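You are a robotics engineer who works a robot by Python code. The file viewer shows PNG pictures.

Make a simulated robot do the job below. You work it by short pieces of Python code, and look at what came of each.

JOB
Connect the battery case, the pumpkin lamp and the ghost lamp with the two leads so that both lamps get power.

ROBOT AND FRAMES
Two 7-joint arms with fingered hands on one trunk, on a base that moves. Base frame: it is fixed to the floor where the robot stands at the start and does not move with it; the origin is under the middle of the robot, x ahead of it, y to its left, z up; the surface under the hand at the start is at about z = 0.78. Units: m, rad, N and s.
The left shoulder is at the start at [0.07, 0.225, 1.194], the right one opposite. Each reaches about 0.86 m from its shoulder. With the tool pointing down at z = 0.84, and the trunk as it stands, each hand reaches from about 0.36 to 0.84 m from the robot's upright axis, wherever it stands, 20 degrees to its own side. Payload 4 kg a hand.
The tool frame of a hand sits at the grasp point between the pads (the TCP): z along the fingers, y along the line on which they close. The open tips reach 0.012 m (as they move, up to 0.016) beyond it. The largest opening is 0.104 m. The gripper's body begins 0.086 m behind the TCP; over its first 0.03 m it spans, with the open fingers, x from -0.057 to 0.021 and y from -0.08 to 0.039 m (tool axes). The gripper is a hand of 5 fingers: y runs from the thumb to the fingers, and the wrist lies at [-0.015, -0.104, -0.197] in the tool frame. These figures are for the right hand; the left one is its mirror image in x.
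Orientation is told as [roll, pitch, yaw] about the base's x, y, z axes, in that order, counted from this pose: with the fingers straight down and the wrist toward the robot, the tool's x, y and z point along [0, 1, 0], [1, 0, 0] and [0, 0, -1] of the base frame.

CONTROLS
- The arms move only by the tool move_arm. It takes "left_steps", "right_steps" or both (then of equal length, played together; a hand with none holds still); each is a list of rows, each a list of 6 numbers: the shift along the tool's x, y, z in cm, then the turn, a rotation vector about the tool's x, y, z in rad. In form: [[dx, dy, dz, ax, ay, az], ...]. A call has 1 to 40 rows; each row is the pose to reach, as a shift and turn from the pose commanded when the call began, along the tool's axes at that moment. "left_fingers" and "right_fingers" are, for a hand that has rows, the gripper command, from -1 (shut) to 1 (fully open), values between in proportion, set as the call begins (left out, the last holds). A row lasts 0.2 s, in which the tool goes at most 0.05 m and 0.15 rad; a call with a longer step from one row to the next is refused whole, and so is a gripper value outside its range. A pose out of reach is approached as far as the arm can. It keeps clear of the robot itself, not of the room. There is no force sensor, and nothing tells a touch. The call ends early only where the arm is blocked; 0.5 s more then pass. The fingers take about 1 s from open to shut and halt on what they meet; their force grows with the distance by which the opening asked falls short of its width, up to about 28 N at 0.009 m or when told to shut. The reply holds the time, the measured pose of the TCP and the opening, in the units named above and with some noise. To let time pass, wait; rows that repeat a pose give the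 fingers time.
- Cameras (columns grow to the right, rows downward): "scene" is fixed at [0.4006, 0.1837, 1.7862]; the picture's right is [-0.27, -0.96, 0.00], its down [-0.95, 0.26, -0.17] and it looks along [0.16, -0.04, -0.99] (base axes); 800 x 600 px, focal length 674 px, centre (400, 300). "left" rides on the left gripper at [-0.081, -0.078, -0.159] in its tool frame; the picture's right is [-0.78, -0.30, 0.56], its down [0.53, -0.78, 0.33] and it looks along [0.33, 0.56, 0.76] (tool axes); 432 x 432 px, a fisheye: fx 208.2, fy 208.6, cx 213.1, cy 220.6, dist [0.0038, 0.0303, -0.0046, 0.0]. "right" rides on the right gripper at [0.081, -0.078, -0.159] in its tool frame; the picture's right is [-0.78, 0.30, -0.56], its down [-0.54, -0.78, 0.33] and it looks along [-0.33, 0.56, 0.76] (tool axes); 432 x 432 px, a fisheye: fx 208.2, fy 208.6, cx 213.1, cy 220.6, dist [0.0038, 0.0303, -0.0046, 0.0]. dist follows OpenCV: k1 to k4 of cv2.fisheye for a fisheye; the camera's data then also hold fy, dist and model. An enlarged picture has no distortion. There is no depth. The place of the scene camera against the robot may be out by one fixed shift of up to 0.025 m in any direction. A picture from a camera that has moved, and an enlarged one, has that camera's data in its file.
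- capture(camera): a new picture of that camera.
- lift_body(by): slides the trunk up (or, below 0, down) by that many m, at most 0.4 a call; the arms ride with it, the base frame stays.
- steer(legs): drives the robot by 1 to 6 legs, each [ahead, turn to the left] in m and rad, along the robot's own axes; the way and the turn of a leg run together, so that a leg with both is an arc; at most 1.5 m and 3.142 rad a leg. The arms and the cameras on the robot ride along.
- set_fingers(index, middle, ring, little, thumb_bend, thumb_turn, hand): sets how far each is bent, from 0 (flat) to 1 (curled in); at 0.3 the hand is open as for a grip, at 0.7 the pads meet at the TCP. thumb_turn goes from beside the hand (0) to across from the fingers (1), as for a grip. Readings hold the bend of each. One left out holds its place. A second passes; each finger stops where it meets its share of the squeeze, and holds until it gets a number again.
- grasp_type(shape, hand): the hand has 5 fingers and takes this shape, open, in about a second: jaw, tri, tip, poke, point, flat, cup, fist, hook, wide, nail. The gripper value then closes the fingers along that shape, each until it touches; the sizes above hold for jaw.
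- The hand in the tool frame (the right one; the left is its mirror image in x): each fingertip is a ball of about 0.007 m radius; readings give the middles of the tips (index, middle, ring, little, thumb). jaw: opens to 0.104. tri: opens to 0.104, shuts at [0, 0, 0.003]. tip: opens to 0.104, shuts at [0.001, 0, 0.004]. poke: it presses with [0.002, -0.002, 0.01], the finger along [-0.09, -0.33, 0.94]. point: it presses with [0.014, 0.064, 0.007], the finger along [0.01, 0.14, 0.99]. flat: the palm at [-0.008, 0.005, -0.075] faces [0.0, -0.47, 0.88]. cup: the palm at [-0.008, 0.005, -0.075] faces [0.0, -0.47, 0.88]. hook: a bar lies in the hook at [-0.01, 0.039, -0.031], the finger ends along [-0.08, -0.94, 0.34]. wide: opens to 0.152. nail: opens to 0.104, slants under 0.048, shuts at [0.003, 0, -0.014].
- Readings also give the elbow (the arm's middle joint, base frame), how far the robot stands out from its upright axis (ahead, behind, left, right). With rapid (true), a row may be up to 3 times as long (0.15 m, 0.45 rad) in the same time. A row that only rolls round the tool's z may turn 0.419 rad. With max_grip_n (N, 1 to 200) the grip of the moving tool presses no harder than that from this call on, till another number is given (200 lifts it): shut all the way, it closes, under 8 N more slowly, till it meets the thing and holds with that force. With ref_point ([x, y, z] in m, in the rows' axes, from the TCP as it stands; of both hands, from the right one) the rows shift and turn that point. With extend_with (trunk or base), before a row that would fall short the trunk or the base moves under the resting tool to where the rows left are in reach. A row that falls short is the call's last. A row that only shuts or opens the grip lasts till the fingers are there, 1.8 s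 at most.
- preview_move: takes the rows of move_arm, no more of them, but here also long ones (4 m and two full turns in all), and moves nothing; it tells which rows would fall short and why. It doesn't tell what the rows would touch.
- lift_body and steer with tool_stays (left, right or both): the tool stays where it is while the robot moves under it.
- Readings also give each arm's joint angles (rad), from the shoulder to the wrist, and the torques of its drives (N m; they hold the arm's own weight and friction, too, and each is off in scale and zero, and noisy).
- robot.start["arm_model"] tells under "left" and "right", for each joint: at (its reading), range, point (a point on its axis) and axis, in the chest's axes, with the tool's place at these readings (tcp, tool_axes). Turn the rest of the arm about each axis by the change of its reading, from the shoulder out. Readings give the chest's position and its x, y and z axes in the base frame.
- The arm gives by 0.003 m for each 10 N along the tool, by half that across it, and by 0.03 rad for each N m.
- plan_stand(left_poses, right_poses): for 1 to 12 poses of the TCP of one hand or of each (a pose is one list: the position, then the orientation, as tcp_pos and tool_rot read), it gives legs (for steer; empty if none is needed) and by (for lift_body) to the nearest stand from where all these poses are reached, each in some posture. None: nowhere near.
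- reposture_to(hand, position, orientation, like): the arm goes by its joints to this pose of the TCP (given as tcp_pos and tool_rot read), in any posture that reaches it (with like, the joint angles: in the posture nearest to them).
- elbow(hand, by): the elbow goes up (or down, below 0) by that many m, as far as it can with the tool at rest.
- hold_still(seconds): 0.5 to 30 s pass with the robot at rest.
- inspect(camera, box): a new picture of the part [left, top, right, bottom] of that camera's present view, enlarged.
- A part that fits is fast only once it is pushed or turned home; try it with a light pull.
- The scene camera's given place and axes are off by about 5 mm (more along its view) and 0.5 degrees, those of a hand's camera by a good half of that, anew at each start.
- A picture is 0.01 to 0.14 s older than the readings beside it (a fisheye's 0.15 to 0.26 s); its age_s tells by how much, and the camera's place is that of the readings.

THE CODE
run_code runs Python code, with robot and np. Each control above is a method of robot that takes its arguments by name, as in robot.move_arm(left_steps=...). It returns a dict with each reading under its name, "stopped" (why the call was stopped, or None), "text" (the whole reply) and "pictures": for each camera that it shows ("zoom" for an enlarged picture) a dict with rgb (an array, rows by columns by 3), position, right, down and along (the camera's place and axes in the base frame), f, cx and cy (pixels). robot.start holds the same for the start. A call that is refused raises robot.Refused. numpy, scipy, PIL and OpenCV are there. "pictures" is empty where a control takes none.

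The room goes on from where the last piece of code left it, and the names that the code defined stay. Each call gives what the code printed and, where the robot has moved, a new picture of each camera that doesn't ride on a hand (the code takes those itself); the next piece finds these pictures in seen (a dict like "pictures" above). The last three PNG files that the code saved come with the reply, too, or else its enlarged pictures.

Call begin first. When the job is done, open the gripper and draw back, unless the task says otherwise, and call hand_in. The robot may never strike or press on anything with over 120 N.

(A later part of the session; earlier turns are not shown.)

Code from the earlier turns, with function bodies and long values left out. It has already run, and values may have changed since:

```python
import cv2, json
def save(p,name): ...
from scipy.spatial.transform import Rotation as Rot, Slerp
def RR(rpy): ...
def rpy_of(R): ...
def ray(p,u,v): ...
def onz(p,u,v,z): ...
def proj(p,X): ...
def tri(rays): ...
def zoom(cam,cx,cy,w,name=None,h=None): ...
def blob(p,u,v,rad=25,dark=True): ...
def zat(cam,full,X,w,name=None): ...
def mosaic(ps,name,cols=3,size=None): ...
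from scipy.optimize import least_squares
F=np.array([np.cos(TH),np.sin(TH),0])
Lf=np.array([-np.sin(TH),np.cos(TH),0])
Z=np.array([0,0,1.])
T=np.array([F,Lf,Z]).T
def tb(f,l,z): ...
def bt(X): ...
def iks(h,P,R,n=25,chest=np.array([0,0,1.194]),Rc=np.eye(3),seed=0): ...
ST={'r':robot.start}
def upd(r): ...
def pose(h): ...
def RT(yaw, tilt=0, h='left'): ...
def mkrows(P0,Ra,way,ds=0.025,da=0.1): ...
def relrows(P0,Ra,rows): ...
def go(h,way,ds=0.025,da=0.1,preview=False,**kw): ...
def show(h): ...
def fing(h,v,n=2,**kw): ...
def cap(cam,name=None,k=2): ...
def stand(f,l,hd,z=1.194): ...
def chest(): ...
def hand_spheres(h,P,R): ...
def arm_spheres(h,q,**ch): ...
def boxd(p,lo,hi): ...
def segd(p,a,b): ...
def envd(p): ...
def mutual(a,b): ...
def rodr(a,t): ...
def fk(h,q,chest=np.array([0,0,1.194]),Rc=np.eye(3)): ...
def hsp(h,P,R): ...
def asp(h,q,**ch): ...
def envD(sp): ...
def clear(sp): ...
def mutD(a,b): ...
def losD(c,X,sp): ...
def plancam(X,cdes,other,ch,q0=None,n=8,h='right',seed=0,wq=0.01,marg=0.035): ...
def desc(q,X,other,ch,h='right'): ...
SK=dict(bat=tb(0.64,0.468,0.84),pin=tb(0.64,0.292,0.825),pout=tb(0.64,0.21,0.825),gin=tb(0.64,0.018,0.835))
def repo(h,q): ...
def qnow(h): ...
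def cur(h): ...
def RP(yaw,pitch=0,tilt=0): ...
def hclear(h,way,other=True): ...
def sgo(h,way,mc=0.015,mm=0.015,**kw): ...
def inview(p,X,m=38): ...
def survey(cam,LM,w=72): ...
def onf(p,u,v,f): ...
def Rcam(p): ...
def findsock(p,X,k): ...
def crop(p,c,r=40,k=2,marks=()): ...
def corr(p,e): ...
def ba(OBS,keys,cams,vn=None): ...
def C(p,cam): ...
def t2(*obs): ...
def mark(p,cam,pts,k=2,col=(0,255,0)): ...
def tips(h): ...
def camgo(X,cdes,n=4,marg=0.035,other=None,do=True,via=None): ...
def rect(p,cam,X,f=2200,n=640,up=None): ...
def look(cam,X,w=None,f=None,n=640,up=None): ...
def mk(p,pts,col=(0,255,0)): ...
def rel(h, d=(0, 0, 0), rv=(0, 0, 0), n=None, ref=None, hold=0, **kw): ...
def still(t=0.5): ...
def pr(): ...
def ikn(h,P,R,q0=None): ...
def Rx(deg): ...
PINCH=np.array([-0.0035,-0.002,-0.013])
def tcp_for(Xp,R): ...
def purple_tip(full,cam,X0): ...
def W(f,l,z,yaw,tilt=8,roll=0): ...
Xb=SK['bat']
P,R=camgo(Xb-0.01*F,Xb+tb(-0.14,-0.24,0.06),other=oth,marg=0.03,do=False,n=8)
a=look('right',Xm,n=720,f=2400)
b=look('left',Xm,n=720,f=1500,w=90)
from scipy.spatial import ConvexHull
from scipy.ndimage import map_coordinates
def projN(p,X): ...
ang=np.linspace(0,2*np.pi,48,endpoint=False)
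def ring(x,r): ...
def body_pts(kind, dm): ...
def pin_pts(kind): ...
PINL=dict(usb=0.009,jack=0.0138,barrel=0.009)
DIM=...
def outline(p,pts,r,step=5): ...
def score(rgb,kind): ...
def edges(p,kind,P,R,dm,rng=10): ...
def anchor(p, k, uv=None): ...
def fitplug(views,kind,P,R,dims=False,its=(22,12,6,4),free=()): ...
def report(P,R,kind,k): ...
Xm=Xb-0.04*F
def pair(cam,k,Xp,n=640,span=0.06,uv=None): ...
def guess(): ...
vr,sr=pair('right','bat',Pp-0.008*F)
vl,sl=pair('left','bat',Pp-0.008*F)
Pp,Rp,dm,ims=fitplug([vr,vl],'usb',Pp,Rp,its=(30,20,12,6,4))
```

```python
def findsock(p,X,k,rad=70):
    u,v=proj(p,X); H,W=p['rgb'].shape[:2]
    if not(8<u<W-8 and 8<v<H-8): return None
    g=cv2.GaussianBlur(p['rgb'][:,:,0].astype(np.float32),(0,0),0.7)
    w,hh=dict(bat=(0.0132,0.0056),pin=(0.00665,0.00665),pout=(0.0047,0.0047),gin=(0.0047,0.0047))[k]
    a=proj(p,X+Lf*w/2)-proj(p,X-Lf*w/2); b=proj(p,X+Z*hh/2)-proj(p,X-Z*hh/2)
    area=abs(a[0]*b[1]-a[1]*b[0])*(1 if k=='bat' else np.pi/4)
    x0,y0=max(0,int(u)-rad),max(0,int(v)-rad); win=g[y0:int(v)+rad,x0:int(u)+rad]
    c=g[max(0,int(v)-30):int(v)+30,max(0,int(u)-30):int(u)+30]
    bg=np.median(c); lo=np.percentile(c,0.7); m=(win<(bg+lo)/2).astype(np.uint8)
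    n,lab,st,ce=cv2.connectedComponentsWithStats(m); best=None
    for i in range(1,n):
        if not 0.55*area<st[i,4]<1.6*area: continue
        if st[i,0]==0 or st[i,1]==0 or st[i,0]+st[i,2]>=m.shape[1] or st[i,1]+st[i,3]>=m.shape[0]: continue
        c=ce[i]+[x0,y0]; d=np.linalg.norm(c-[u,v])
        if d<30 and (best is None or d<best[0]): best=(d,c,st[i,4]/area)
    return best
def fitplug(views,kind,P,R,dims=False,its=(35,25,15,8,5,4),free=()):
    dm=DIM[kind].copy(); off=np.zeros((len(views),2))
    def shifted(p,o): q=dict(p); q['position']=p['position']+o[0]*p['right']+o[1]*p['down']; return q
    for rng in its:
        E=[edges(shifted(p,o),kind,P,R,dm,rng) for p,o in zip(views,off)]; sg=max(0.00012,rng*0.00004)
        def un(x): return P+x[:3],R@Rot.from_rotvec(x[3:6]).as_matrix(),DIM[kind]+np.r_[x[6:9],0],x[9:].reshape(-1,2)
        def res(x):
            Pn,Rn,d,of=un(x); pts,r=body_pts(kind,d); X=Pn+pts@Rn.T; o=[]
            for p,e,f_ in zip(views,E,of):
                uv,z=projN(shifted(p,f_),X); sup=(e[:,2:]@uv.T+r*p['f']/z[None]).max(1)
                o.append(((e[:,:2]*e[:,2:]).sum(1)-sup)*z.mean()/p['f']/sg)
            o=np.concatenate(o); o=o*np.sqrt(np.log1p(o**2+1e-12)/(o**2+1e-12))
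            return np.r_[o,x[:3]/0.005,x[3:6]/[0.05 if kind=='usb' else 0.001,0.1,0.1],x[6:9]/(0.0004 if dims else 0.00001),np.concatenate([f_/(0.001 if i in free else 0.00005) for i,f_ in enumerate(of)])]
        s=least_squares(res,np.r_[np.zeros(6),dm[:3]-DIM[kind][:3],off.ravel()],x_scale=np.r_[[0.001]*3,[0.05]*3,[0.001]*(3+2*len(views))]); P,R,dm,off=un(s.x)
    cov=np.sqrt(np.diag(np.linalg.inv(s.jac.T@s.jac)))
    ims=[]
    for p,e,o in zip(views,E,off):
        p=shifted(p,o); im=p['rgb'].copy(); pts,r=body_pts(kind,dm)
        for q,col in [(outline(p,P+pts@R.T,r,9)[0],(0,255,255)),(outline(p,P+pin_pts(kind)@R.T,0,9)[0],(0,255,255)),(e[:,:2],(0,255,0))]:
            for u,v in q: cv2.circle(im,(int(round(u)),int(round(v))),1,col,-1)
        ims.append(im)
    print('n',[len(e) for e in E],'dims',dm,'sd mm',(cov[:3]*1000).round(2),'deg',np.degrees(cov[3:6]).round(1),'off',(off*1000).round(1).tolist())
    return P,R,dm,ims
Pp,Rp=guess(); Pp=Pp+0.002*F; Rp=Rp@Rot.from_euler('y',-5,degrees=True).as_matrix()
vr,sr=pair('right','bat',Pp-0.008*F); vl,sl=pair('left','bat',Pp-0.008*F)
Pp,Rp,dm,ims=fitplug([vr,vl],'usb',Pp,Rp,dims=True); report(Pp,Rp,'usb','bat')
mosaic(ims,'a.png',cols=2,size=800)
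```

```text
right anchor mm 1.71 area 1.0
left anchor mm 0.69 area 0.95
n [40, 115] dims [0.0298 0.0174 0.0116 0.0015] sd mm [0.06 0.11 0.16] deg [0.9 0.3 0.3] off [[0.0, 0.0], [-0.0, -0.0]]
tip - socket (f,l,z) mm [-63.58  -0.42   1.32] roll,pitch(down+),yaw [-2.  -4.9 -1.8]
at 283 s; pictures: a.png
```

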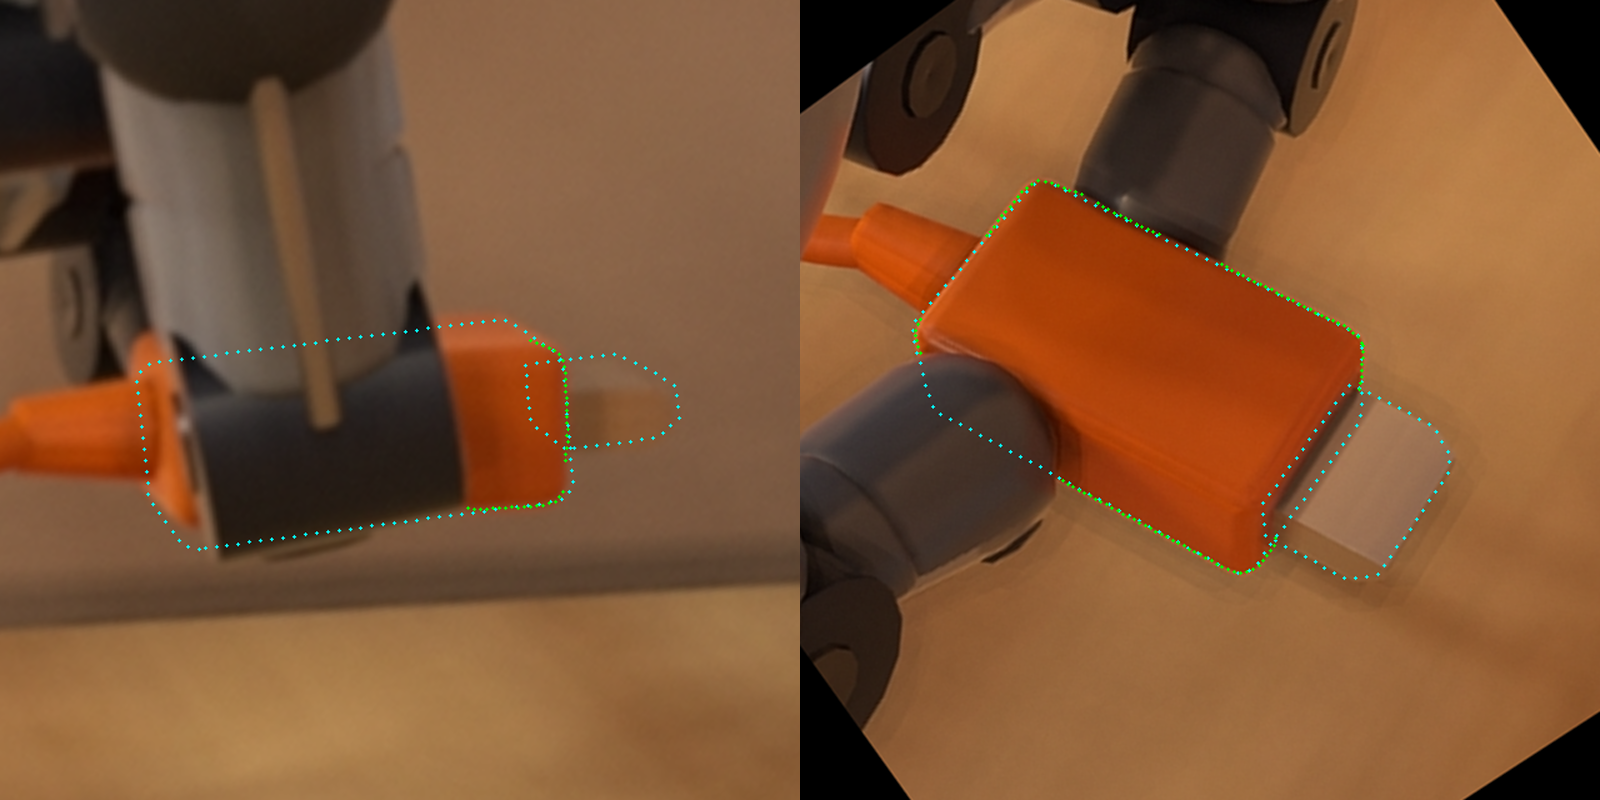

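```python
def score(rgb,kind,thr=0.53):
    R,G,B=[rgb[...,i].astype(float)+3 for i in range(3)]
    return (thr-G/R)/0.10 if kind!='jack' else ((np.minimum(R,B)-G)/(R+G+B)*3-0.12)/0.25
def edges(p,kind,P,R,dm,rng=10):
    pts,r=body_pts(kind,dm); q,n=outline(p,P+pts@R.T,r); m0=16; t=np.arange(-rng-9,rng+9.01,0.5)
    S=q[:,None]+t[None,:,None]*n[:,None]
    col=np.stack([map_coordinates(cv2.GaussianBlur(p['rgb'][...,c].astype(float),(0,0),1),[S[...,1],S[...,0]],order=1) for c in range(3)],-1)
    sc=score(col,kind,p.get('thr',0.53)); out=[]
    for k in range(len(q)):
        s=sc[k]; idx=[j for j in range(m0,len(t)-m0-1) if s[j]>0>=s[j+1] and s[j-m0+2]>0.25 and s[j+m0-2]<-0.25 and col[k,j+m0-2].sum()>40]
        if not idx: continue
        j=min(idx,key=lambda j:abs(t[j])); seg=col[k,j-12:j+13]; a=seg[0]; b=seg[-1]; w=(seg-b)@(a-b)/((a-b)@(a-b))
        c=[m for m in range(24) if w[m]>=0.5>w[m+1]]
        if not c: continue
        m=min(c,key=lambda m:abs(m-12)); tt_=t[j-12+m]+0.5*(w[m]-0.5)/(w[m]-w[m+1]); out.append(np.r_[q[k]+tt_*n[k],n[k]])
    return np.array(out).reshape(-1,4)
for uv in [(380,265),(420,340),(450,220),(120,285),(140,390),(500,450)]: c=vr['rgb'][uv[1],uv[0]]; print(uv,c,c[1]/c[0])
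vr['thr']=0.63
Pp,Rp,dm,ims=fitplug([vr,vl],'usb',Pp,Rp,dims=True,its=(25,15,8,5,4)); report(Pp,Rp,'usb','bat')
mosaic(ims,'a.png',cols=2,size=800)
```

```text
(380, 265) [180  93  51] 0.5166666666666667
(420, 340) [159  60   8] 0.37735849056603776
(450, 220) [139 101  73] 0.7266187050359713
(120, 285) [192  94  40] 0.4895833333333333
(140, 390) [195  90  27] 0.46153846153846156
(500, 450) [93 68 49] 0.7311827956989247
n [64, 124] dims [0.0294 0.0173 0.0117 0.0015] sd mm [0.06 0.09 0.1 ] deg [0.5 0.3 0.3] off [[0.1, 0.0], [-0.0, -0.1]]
tip - socket (f,l,z) mm [-63.58  -0.47   1.28] roll,pitch(down+),yaw [-1.9 -3.7 -1.5]
at 283 s; pictures: a.png
```

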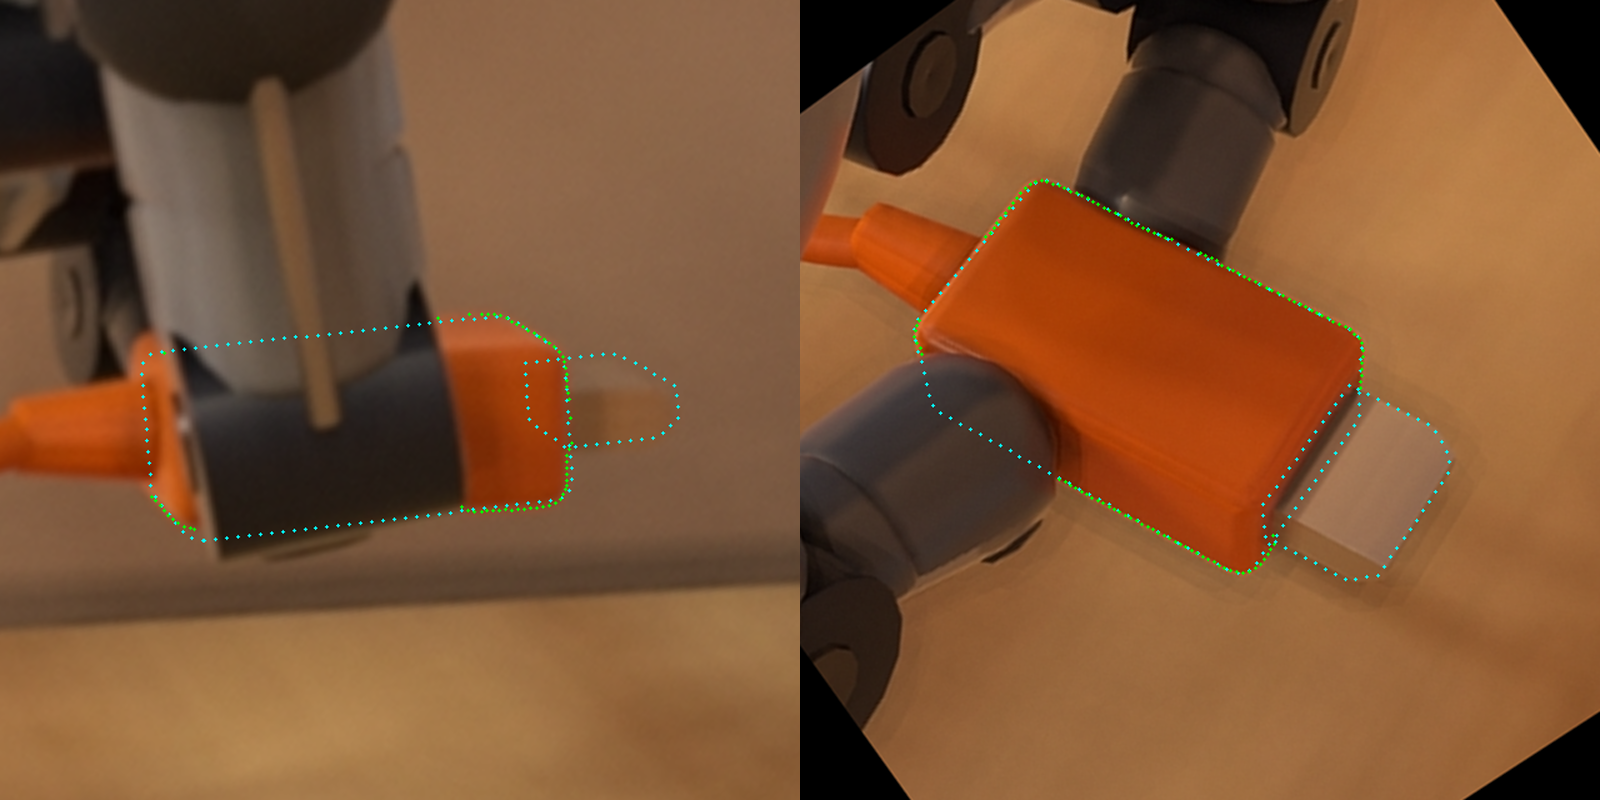

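```python
Xr,e=tri([ray(vr,14/1.25,438/1.25),ray(vl,66/1.25,236/1.25)]); d=bt(Pp-Xr); print(e,d,'pitch up',np.degrees(np.arctan2(d[2],d[0])),'yaw',np.degrees(np.arctan2(d[1],d[0])))
Rp2=T@Rot.from_euler('xyz',[-2,-np.degrees(np.arctan2(d[2],d[0])),np.degrees(np.arctan2(d[1],d[0]))],degrees=True).as_matrix()
DIM['usb']=np.array([0.030,0.018,0.012,0.0015])
Pp,Rp,dm,ims=fitplug([vr,vl],'usb',Pp,Rp2,dims=False,its=(8,5,4)); report(Pp,Rp,'usb','bat')
mosaic(ims,'a.png',cols=2,size=800)
```

```text
[0.0006197910384133009, 0.0006197910384134609] [0.0398 0.     0.0009] pitch up 1.3221603257312813 yaw 0.005521565998250976
n [81, 112] dims [0.03   0.018  0.012  0.0015] sd mm [0.07 0.17 0.09] deg [0.5 0.3 0.3] off [[0.1, 0.1], [0.0, -0.1]]
tip - socket (f,l,z) mm [-63.76  -0.02   0.34] roll,pitch(down+),yaw [-1.6 -0.4  0.6]
at 283 s; pictures: a.png
```

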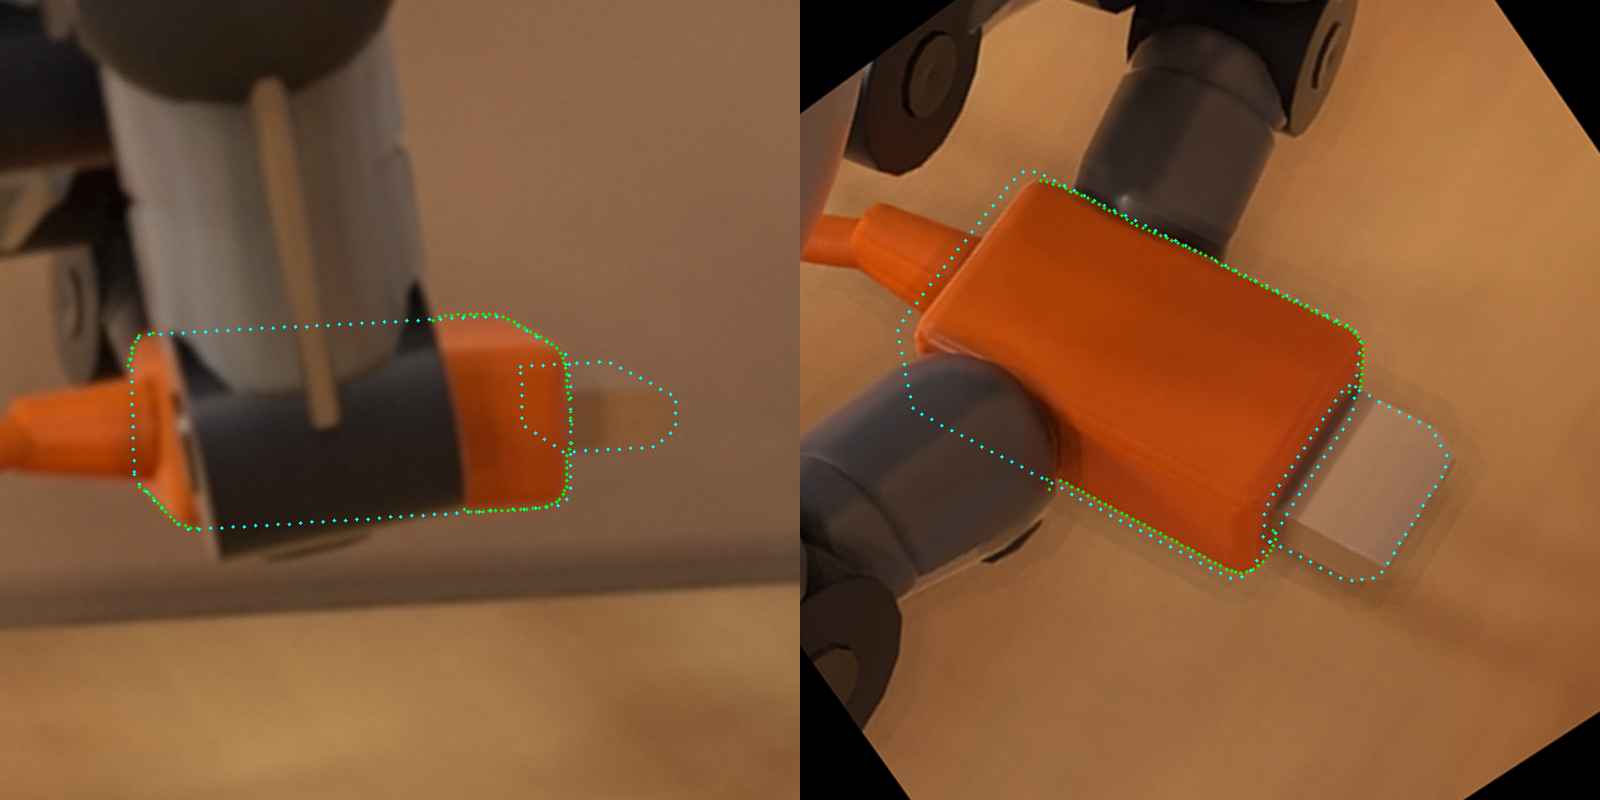

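```python
tip=Pp+Rp[:,0]*0.009
rel('left',(0,0.0002,-0.0006),rv=np.radians([1.8,1.2,0.2]),ref=tip,n=2); still()
Pp,Rp=tip-0.009*F,T.copy()
def both(k,kind,Pp,Rp,its=(20,12,6,4),**kw):
    vr,sr=pair('right',k,Pp-0.008*Rp[:,0]); vl,sl=pair('left',k,Pp-0.008*Rp[:,0]); vr['thr']=0.63
    Pp,Rp,dm,ims=fitplug([vr,vl],kind,Pp,Rp,its=its,**kw); report(Pp,Rp,kind,k); return Pp,Rp,ims,vr,vl,sr,sl
DIM['usb']=np.array([0.0295,0.0176,0.0118,0.0015])
Pp,Rp,ims,vr,vl,sr,sl=both('bat','usb',Pp,Rp,its=(10,6,4)); show('left')
Pt,Rt_=pose('left'); PIN_T=(Rt_.T@(Pp-Pt),Rt_.T@Rp)
top0=look('left',tb(0.675,0.4705,0.858),w=110,f=900); 
rel('left',(0.059,0,0),n=8); still(); show('left')
Pp=Pp+0.059*F
top1=look('left',tb(0.655,0.4705,0.85),w=110,f=900)
Pp,Rp,ims,vr,vl,sr,sl=both('bat','usb',Pp,Rp,its=(15,8,4))
mosaic([mk(dict(vr,rgb=ims[0]),[Xb]),ims[1],top0,top1],'a.png',cols=2)
```

```text
right anchor mm 1.45 area 1.0
left anchor mm 1.45 area 0.94
n [72, 101] dims [0.0295 0.0176 0.0118 0.0015] sd mm [0.07 0.08 0.08] deg [0.4 0.2 0.4] off [[-0.0, 0.0], [0.0, 0.0]]
tip - socket (f,l,z) mm [-64.22   0.59  -0.09] roll,pitch(down+),yaw [ 1.3 -0.5 -0.3]
left tcp(table) [0.552  0.4743 0.8083] rpy [-6.8 -1.9 90.3] gap 0.0111 q [1.119, 1.045, -1.515, 1.398, 0.724, -1.428, 2.169] elb [0.241 0.449 1.112]
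left tcp(table) [0.6109 0.4741 0.8084] rpy [-6.8 -1.8 90.2] gap 0.0111 q [1.152, 0.866, -1.48, 1.1, 0.731, -1.381, 2.042] elb [0.284 0.413 1.101]
right anchor mm 1.46 area 0.87
left socket not found
n [40, 127] dims [0.0295 0.0176 0.0118 0.0015] sd mm [0.06 0.08 0.1 ] deg [0.6 0.3 0.1] off [[0.0, 0.1], [-0.0, -0.1]]
tip - socket (f,l,z) mm [-5.1   0.43  0.77] roll,pitch(down+),yaw [ 2.6 -2.  -1.1]
at 288 s; pictures: scene, a.png
```

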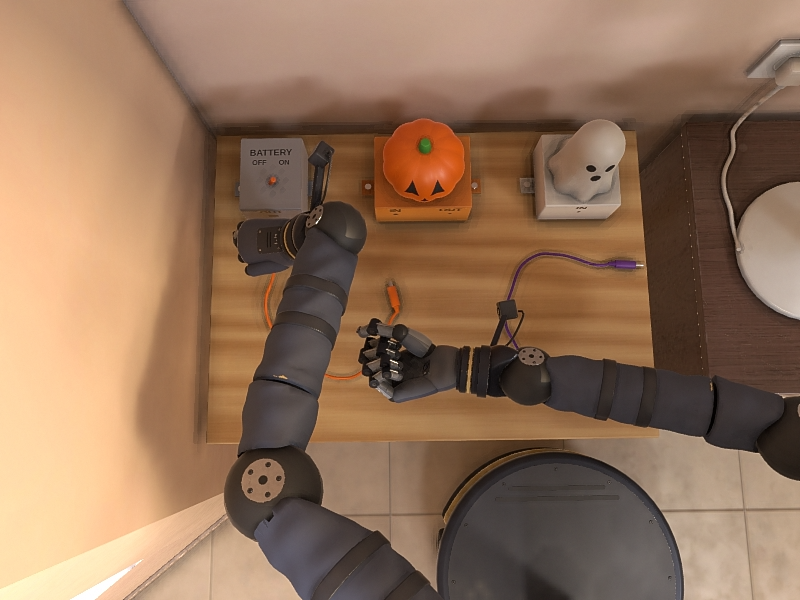

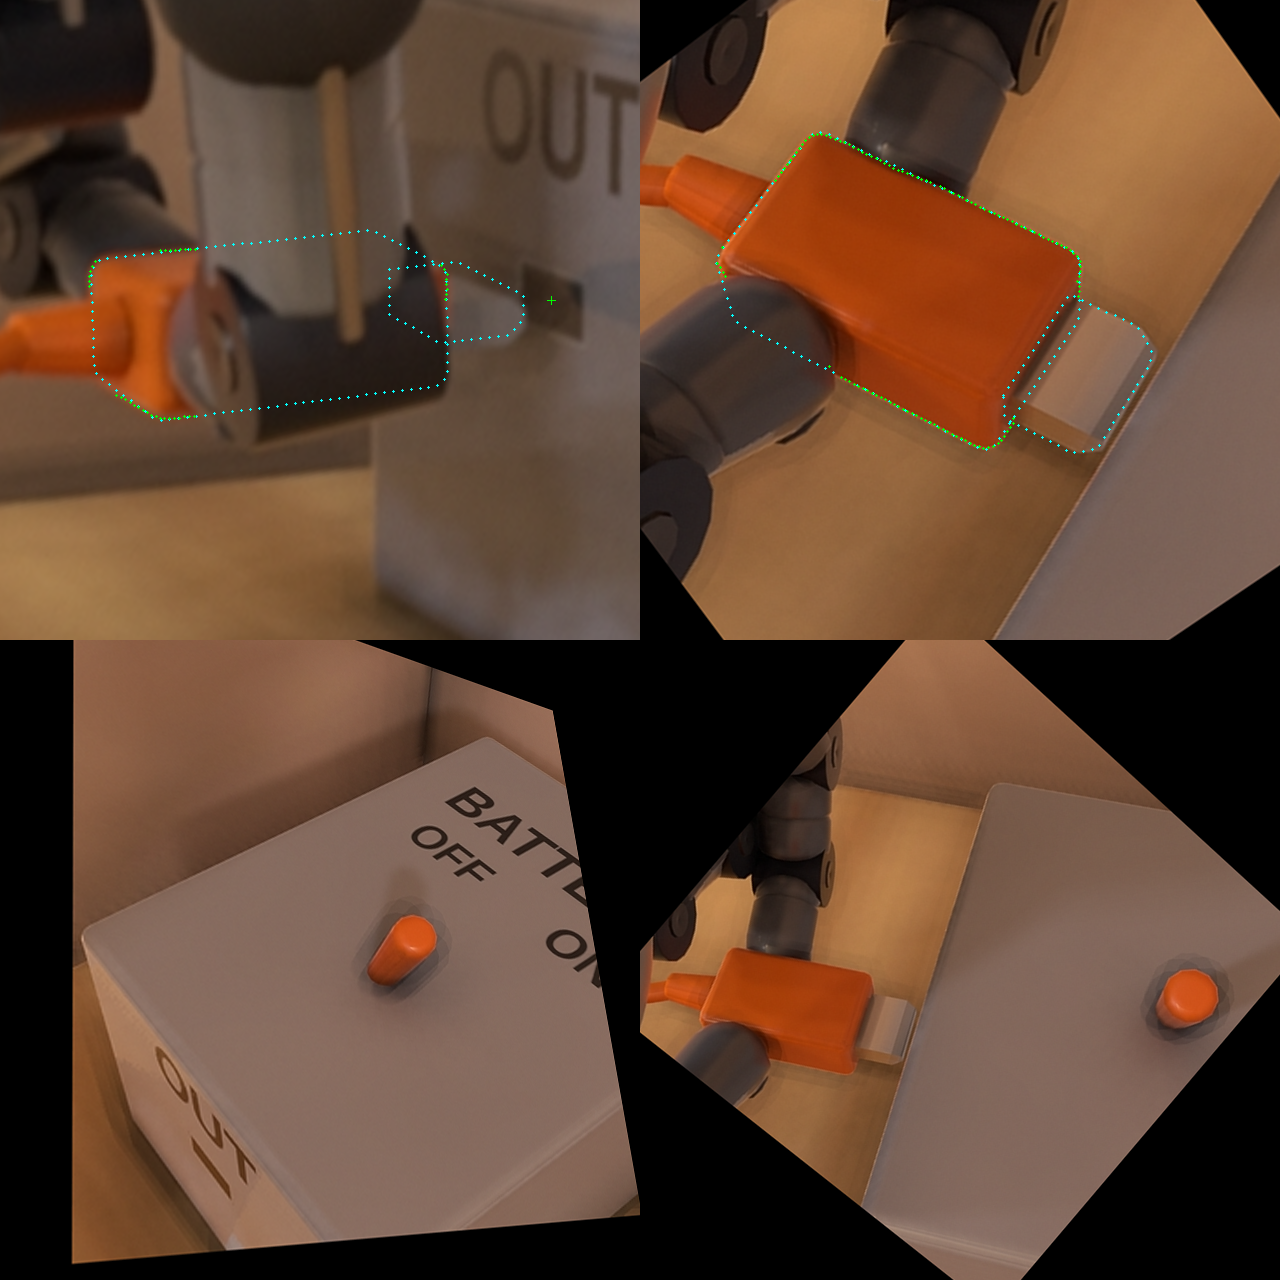

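```python
tip=Pp+Rp[:,0]*0.009
rel('left',(0.003,-0.0004,-0.0004),rv=np.radians([-1.0,0.5,0.3]),ref=tip,n=2); still(); show('left'); print(ST['r']['left_joint torques'])
Xw=Xb-0.012*F
def snap(n=480):
    return look('right',Xw,n=n),look('left',Xw,n=n)
S_=[snap()]
for d in (0.004,0.003):
    rel('left',(d,0,0),n=4); still(); show('left'); print(ST['r']['left_joint torques']); S_.append(snap())
mosaic([s[0] for s in S_]+[s[1] for s in S_],'a.png',cols=3)
```

```text
left tcp(table) [0.6149 0.4738 0.8063] rpy [-6.3 -1.  90.7] gap 0.0114 q [1.155, 0.85, -1.471, 1.065, 0.749, -1.375, 2.019] elb [0.288 0.409 1.1  ]
[16.03, 2.15, 4.78, -0.37, -0.45, -0.28, 0.02]
left tcp(table) [0.6168 0.4728 0.8081] rpy [-6.3 -1.  90.8] gap 0.0112 q [1.157, 0.84, -1.47, 1.049, 0.749, -1.374, 2.014] elb [0.289 0.41  1.099]
[17.96, 1.45, 5.19, -0.44, -0.62, 0.74, 0.15]
left tcp(table) [0.6181 0.4743 0.8082] rpy [-6.4 -1.  90.8] gap 0.0114 q [1.157, 0.834, -1.468, 1.038, 0.749, -1.372, 2.011] elb [0.291 0.407 1.1  ]
[19.24, 1.24, 5.83, 0.12, -0.92, 1.7, 0.21]
at 293 s; pictures: scene, a.png
```

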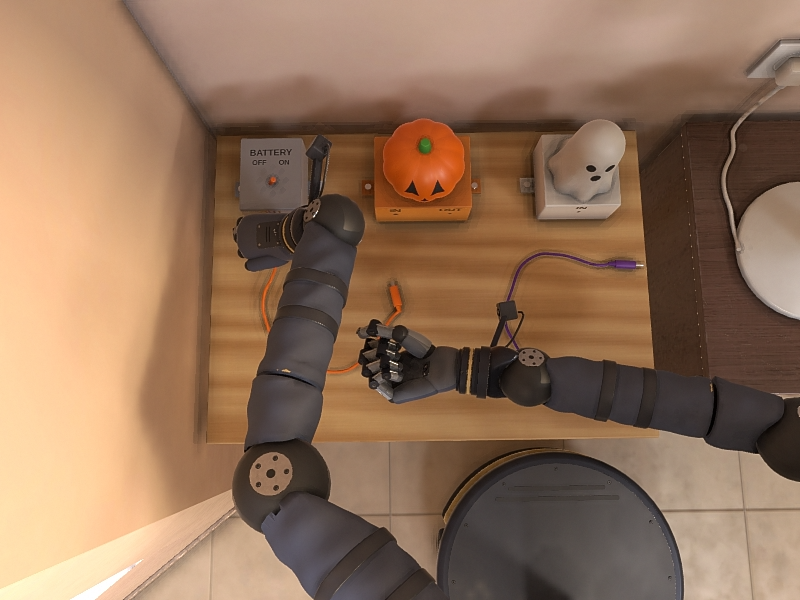

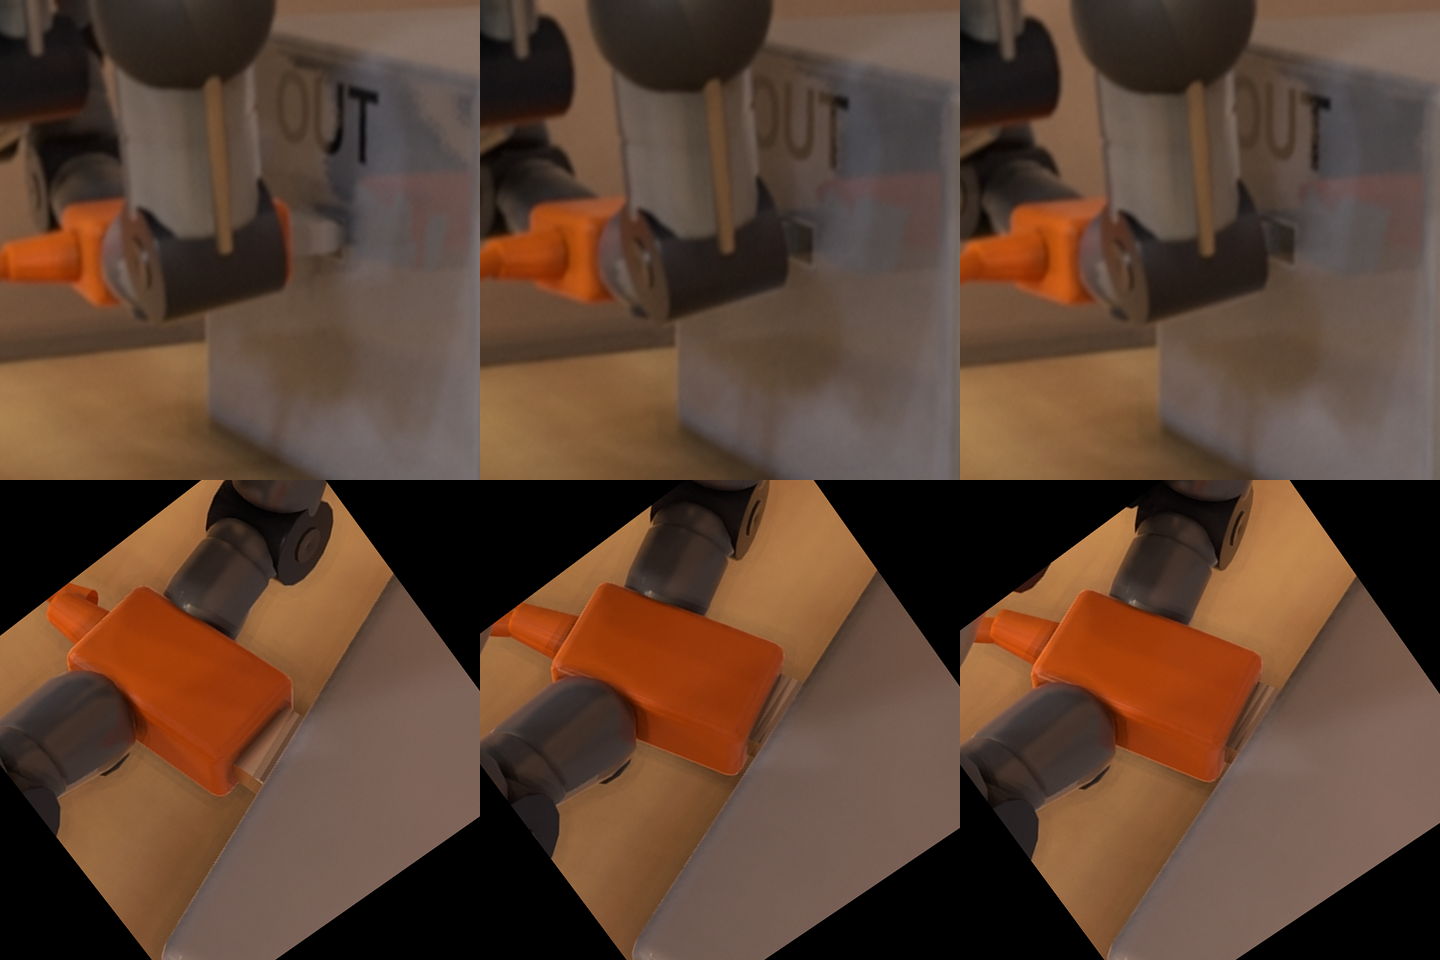

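```python
rel('left',(-0.018,0,0),n=4); still(1); show('left'); print(ST['r']['left_joint torques']); pr()
Xw2=Xb-0.03*F; ims=[];ims2=[]
for k in range(4):
    still(0.5); ims.append(look('left',Xw2,n=400,w=90,f=800)); ims2.append(look('right',Xw2-0.02*F,n=400,w=90,f=1100))
mosaic(ims+ims2,'a.png',cols=4)
```

```text
left tcp(table) [0.6032 0.4731 0.8078] rpy [-6.  -0.9 90.7] gap 0.0111 q [1.143, 0.883, -1.464, 1.124, 0.744, -1.395, 2.037] elb [0.28  0.416 1.102]
[15.75, 2.67, 4.65, -0.26, -0.43, -0.28, 0.06]
294.9 0.0111 [-0.0027, 0.0117, -0.0146] [-0.0039, -0.0149, -0.0156] [0.74, 1.0, 1.0, 1.0, 0.5, 1.0]
at 297 s; pictures: scene, a.png
```

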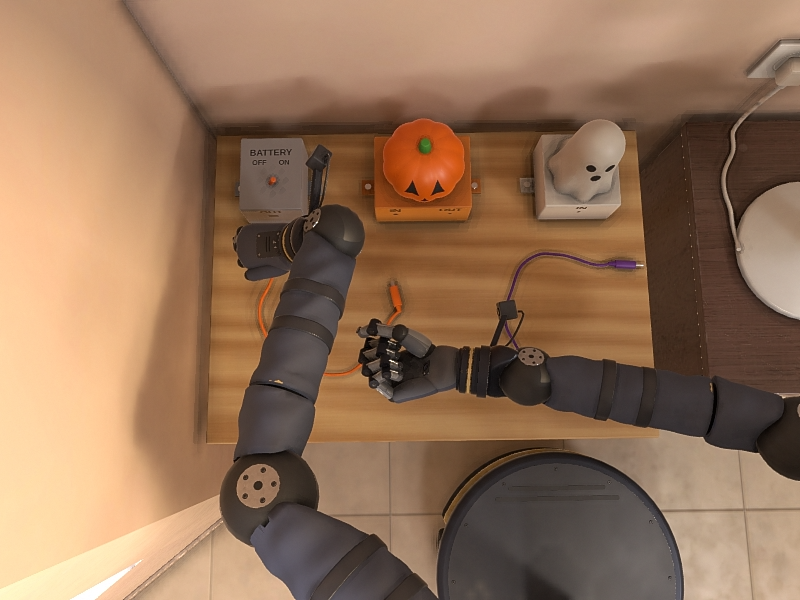

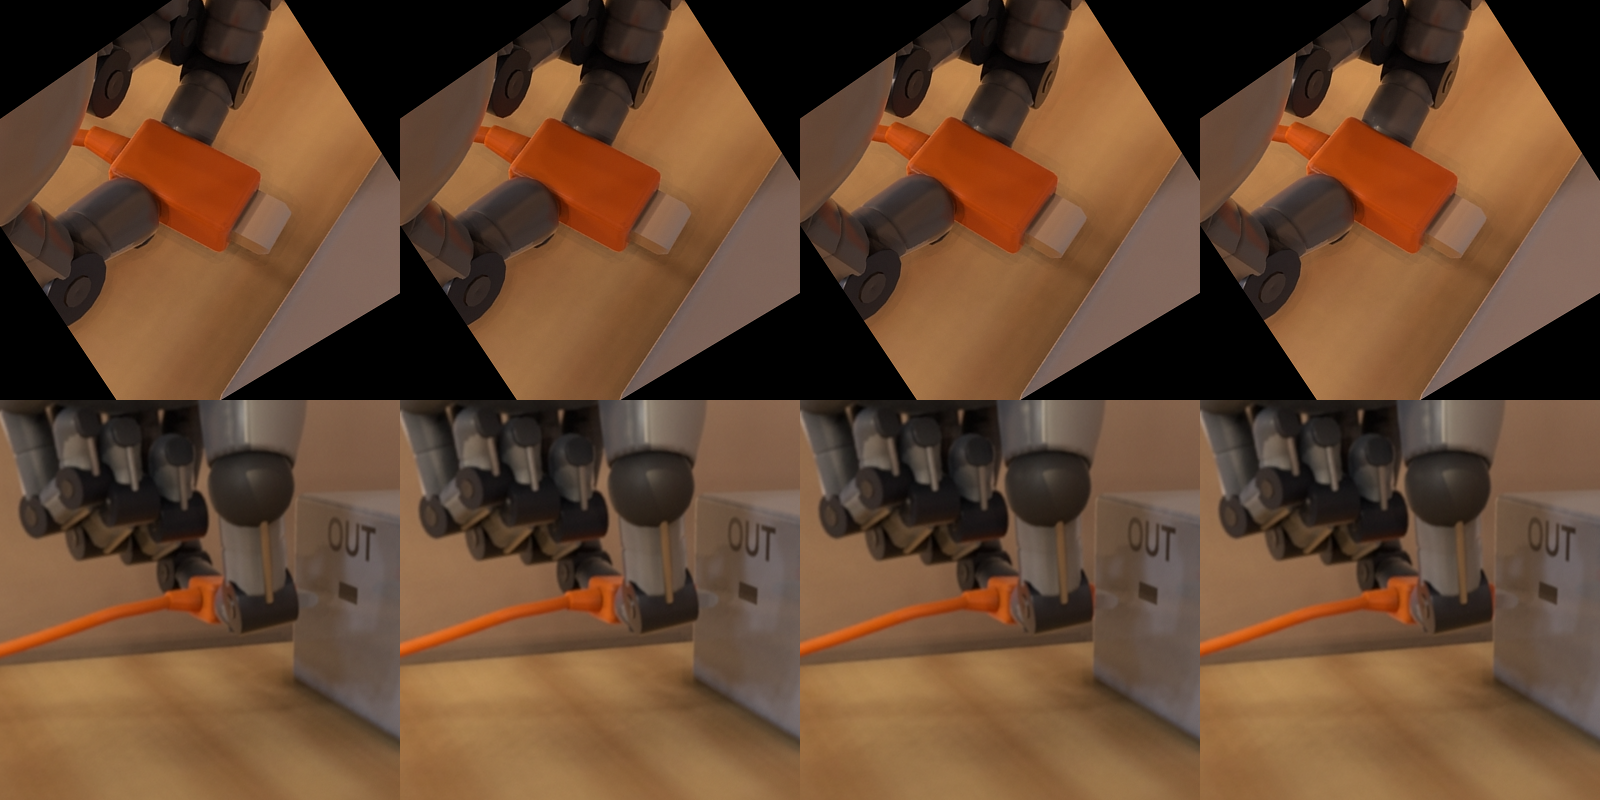

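```python
def jit(n=8,X=None,kind='usb',dt=0.5):
    P,R=pose('left'); X=P+R@PINCH if X is None else X; full=cap('left'); u,v=proj(C(full,'left'),X); out=[];fr=[]
    for k in range(n):
        still(dt); p=zoom('left',u+5,v,72); m=(score(cv2.GaussianBlur(p['rgb'],(0,0),1),kind)>0.2).astype(np.uint8)
        m=cv2.morphologyEx(m,cv2.MORPH_OPEN,cv2.getStructuringElement(cv2.MORPH_ELLIPSE,(35,35)))
        nn,lab,st,ce=cv2.connectedComponentsWithStats(m); i=1+np.argmin(np.linalg.norm(ce[1:]-216,axis=1)); M=cv2.moments((lab==i).astype(np.uint8))
        out.append([ce[i][0],ce[i][1],np.degrees(0.5*np.arctan2(2*M['mu11'],M['mu20']-M['mu02']))]); fr.append(p['rgb'])
    out=np.array(out); print('mean',out.mean(0).round(1),'sd',out.std(0).round(2),'ang',out[:,2].round(1),'gap',ST['r']['left_finger_gap']); return fr
f1=jit()
fing('left',-1,n=2,max_grip_n=10); f2=jit()
fing('left',-1,n=2,max_grip_n=6); f3=jit()
mosaic(f1[:4]+f2[:4]+f3[:4],'a.png',cols=4,size=360)
```

```text
mean [229.6 178.2 -22.9] sd [0.02 0.01 0.02] ang [-22.9 -22.9 -22.9 -22.9 -22.9 -22.8 -22.9 -22.9] gap 0.0111
mean [231.2 176.8 -22.5] sd [1.13 0.56 0.17] ang [-22.3 -22.4 -22.4 -22.4 -22.4 -22.8 -22.8 -22.7] gap 0.0111
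mean [231.9 178.  -23.7] sd [0.17 0.16 0.04] ang [-23.7 -23.7 -23.7 -23.8 -23.8 -23.7 -23.8 -23.8] gap 0.0115
at 311 s; pictures: scene, a.png
```

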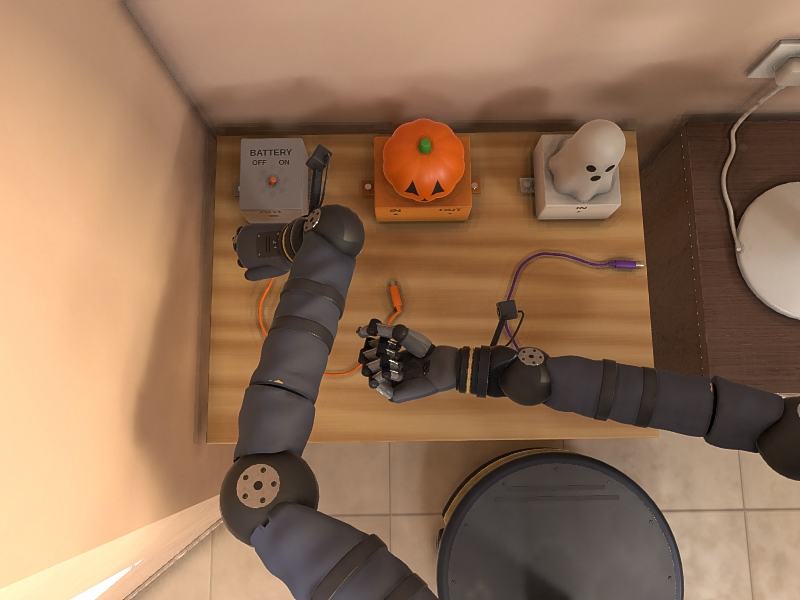

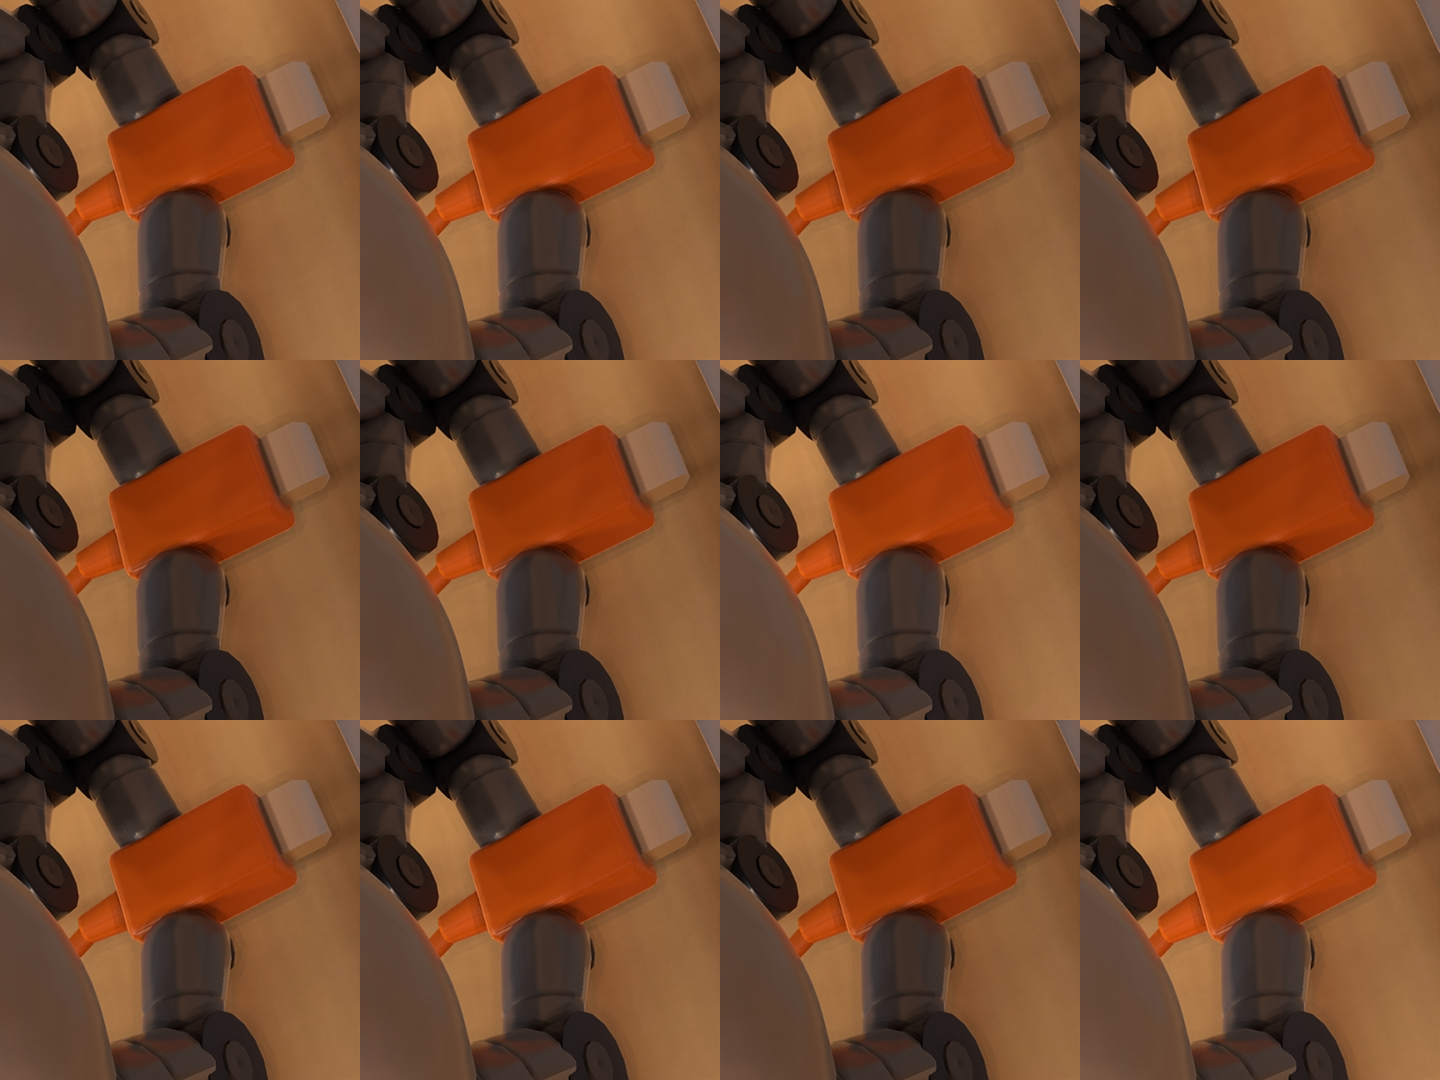

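```python
fing('left',-1,n=3,max_grip_n=14); still(1)
rel('left',(-0.045,0,0),n=6); still(1); show('left')
def pred():
    Pt,Rt_=pose('left'); return Pt+Rt_@PIN_T[0],Rt_@PIN_T[1]
Pp,Rp=pred()
Pp,Rp,ims,vr,vl,sr,sl=both('bat','usb',Pp,Rp,its=(20,12,8,6,4))
Xr=Pp-0.04*Rp[:,0]
mosaic([mk(dict(v,rgb=i),[Xr],(255,255,255)) for v,i in zip((vr,vl),ims)],'a.png',cols=2,size=800)
```

```text
left tcp(table) [0.56   0.4729 0.8079] rpy [-6.  -0.9 90.7] gap 0.011 q [1.129, 1.023, -1.503, 1.36, 0.749, -1.435, 2.136] elb [0.246 0.446 1.111]
right anchor mm 0.82 area 0.97
left anchor mm 0.41 area 0.94
n [63, 132] dims [0.0295 0.0176 0.0118 0.0015] sd mm [0.06 0.07 0.1 ] deg [0.5 0.3 0.2] off [[0.1, 0.1], [-0.0, -0.1]]
tip - socket (f,l,z) mm [-55.31   0.06   1.3 ] roll,pitch(down+),yaw [ 0.9 -0.1 -0.1]
at 315 s; pictures: scene, a.png
```

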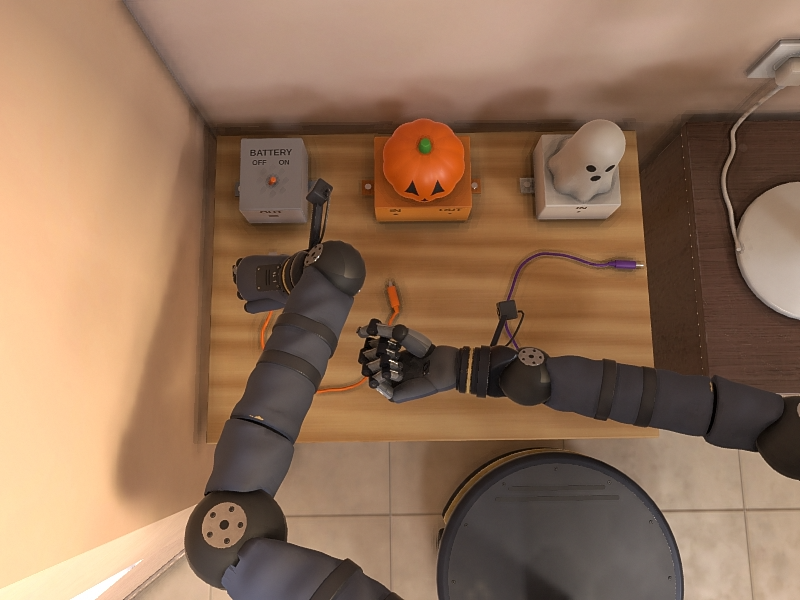

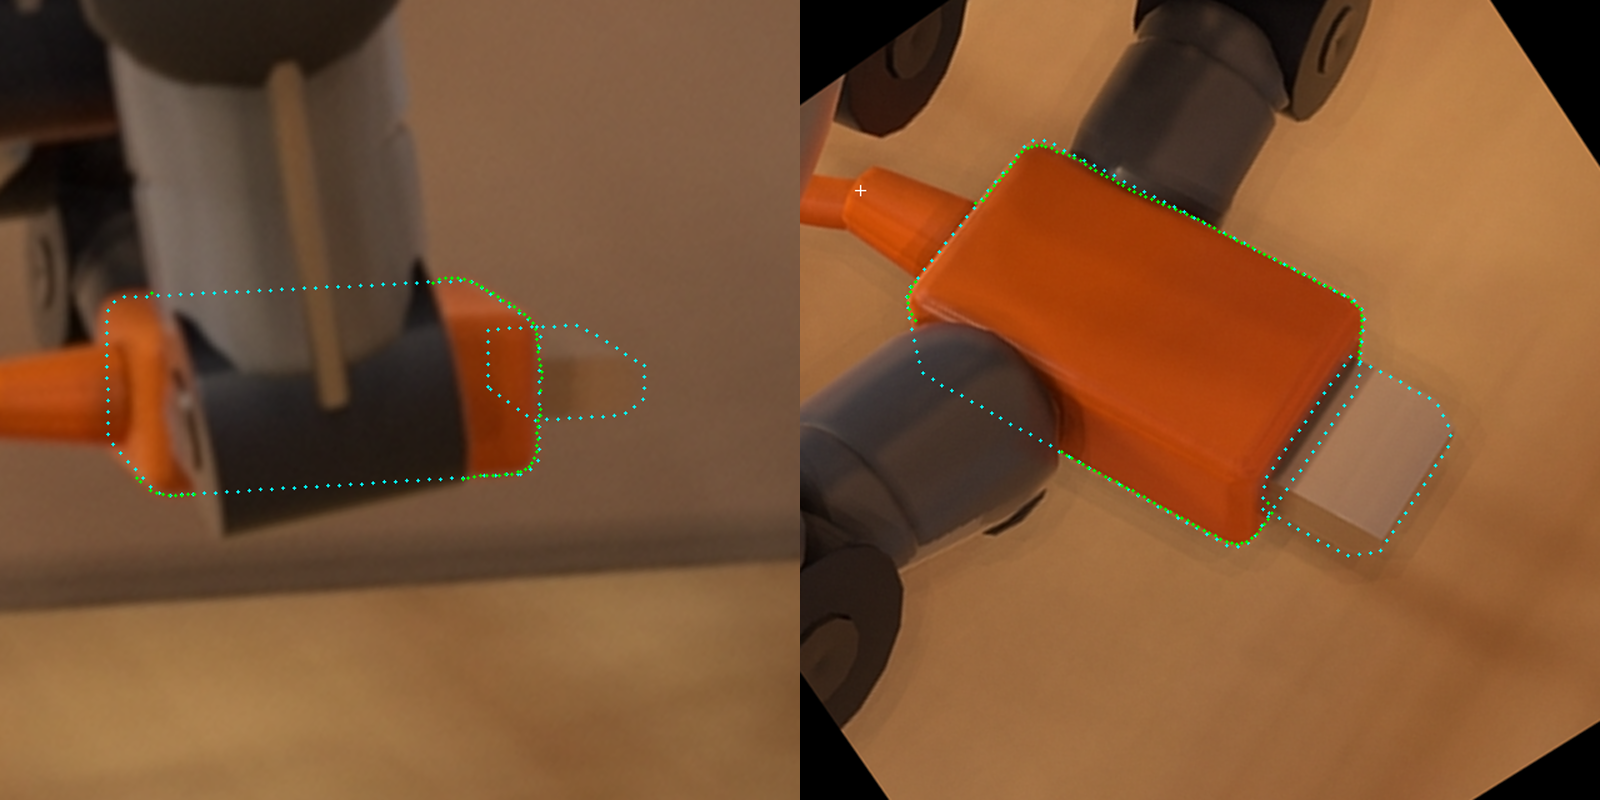

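```python
Pt,Rt_=pose('left'); PIN_T=(Rt_.T@(Pp-Pt),Rt_.T@Rp)
rel('left',(0.05,0,-0.0013),n=8); still(); show('left')
P,R=pose('right')
for d,yw in [((0.07,-0.07,-0.02),0),((0.06,-0.08,-0.02),0),((0.05,-0.08,-0.02),0)]:
    w=[(P+tb(*d),R)]; r=go('right',w,preview=True); print(d,r['text'][:100],hclear('right',w))
    if r['text'].startswith('every'): sgo('right',w); break
still(); show('right'); print(bt(cap('right')['position']))
Pp,Rp=pred()
Pp,Rp,ims,vr,vl,sr,sl=both('bat','usb',Pp,Rp,its=(15,8,6,4))
z=look('right',Xb-0.005*F,n=640,f=7000)
mosaic([mk(dict(vr,rgb=ims[0]),[Xb]),ims[1],z],'a.png',cols=3)
```

```text
left tcp(table) [0.6101 0.4734 0.8062] rpy [-6.  -0.9 90.7] gap 0.011 q [1.154, 0.866, -1.475, 1.093, 0.752, -1.386, 2.026] elb [0.284 0.413 1.1  ]
(0.07, -0.07, -0.02) every row is in reach
right fingertips at the last pose, as now bent (base frame): [[0.553, 0.087, 0 ((0.042, 'gbox', 0), np.float64(0.046))
right tcp(table) [0.5294 0.2735 0.9121] rpy [-132.9   50.5  118.7] gap 0.096 q [0.993, -0.136, -1.625, 0.969, 0.082, 0.293, -1.716] elb [ 0.349 -0.21   1.011]
[0.5616 0.0869 0.8676]
right socket not found
left socket not found
n [68, 128] dims [0.0295 0.0176 0.0118 0.0015] sd mm [0.06 0.07 0.06] deg [0.3 0.1 0.3] off [[-0.1, -0.0], [0.0, 0.0]]
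tip - socket (f,l,z) mm [-4.49  1.58 -0.83] roll,pitch(down+),yaw [1.4 0.1 0.1]
at 320 s; pictures: scene, a.png
```

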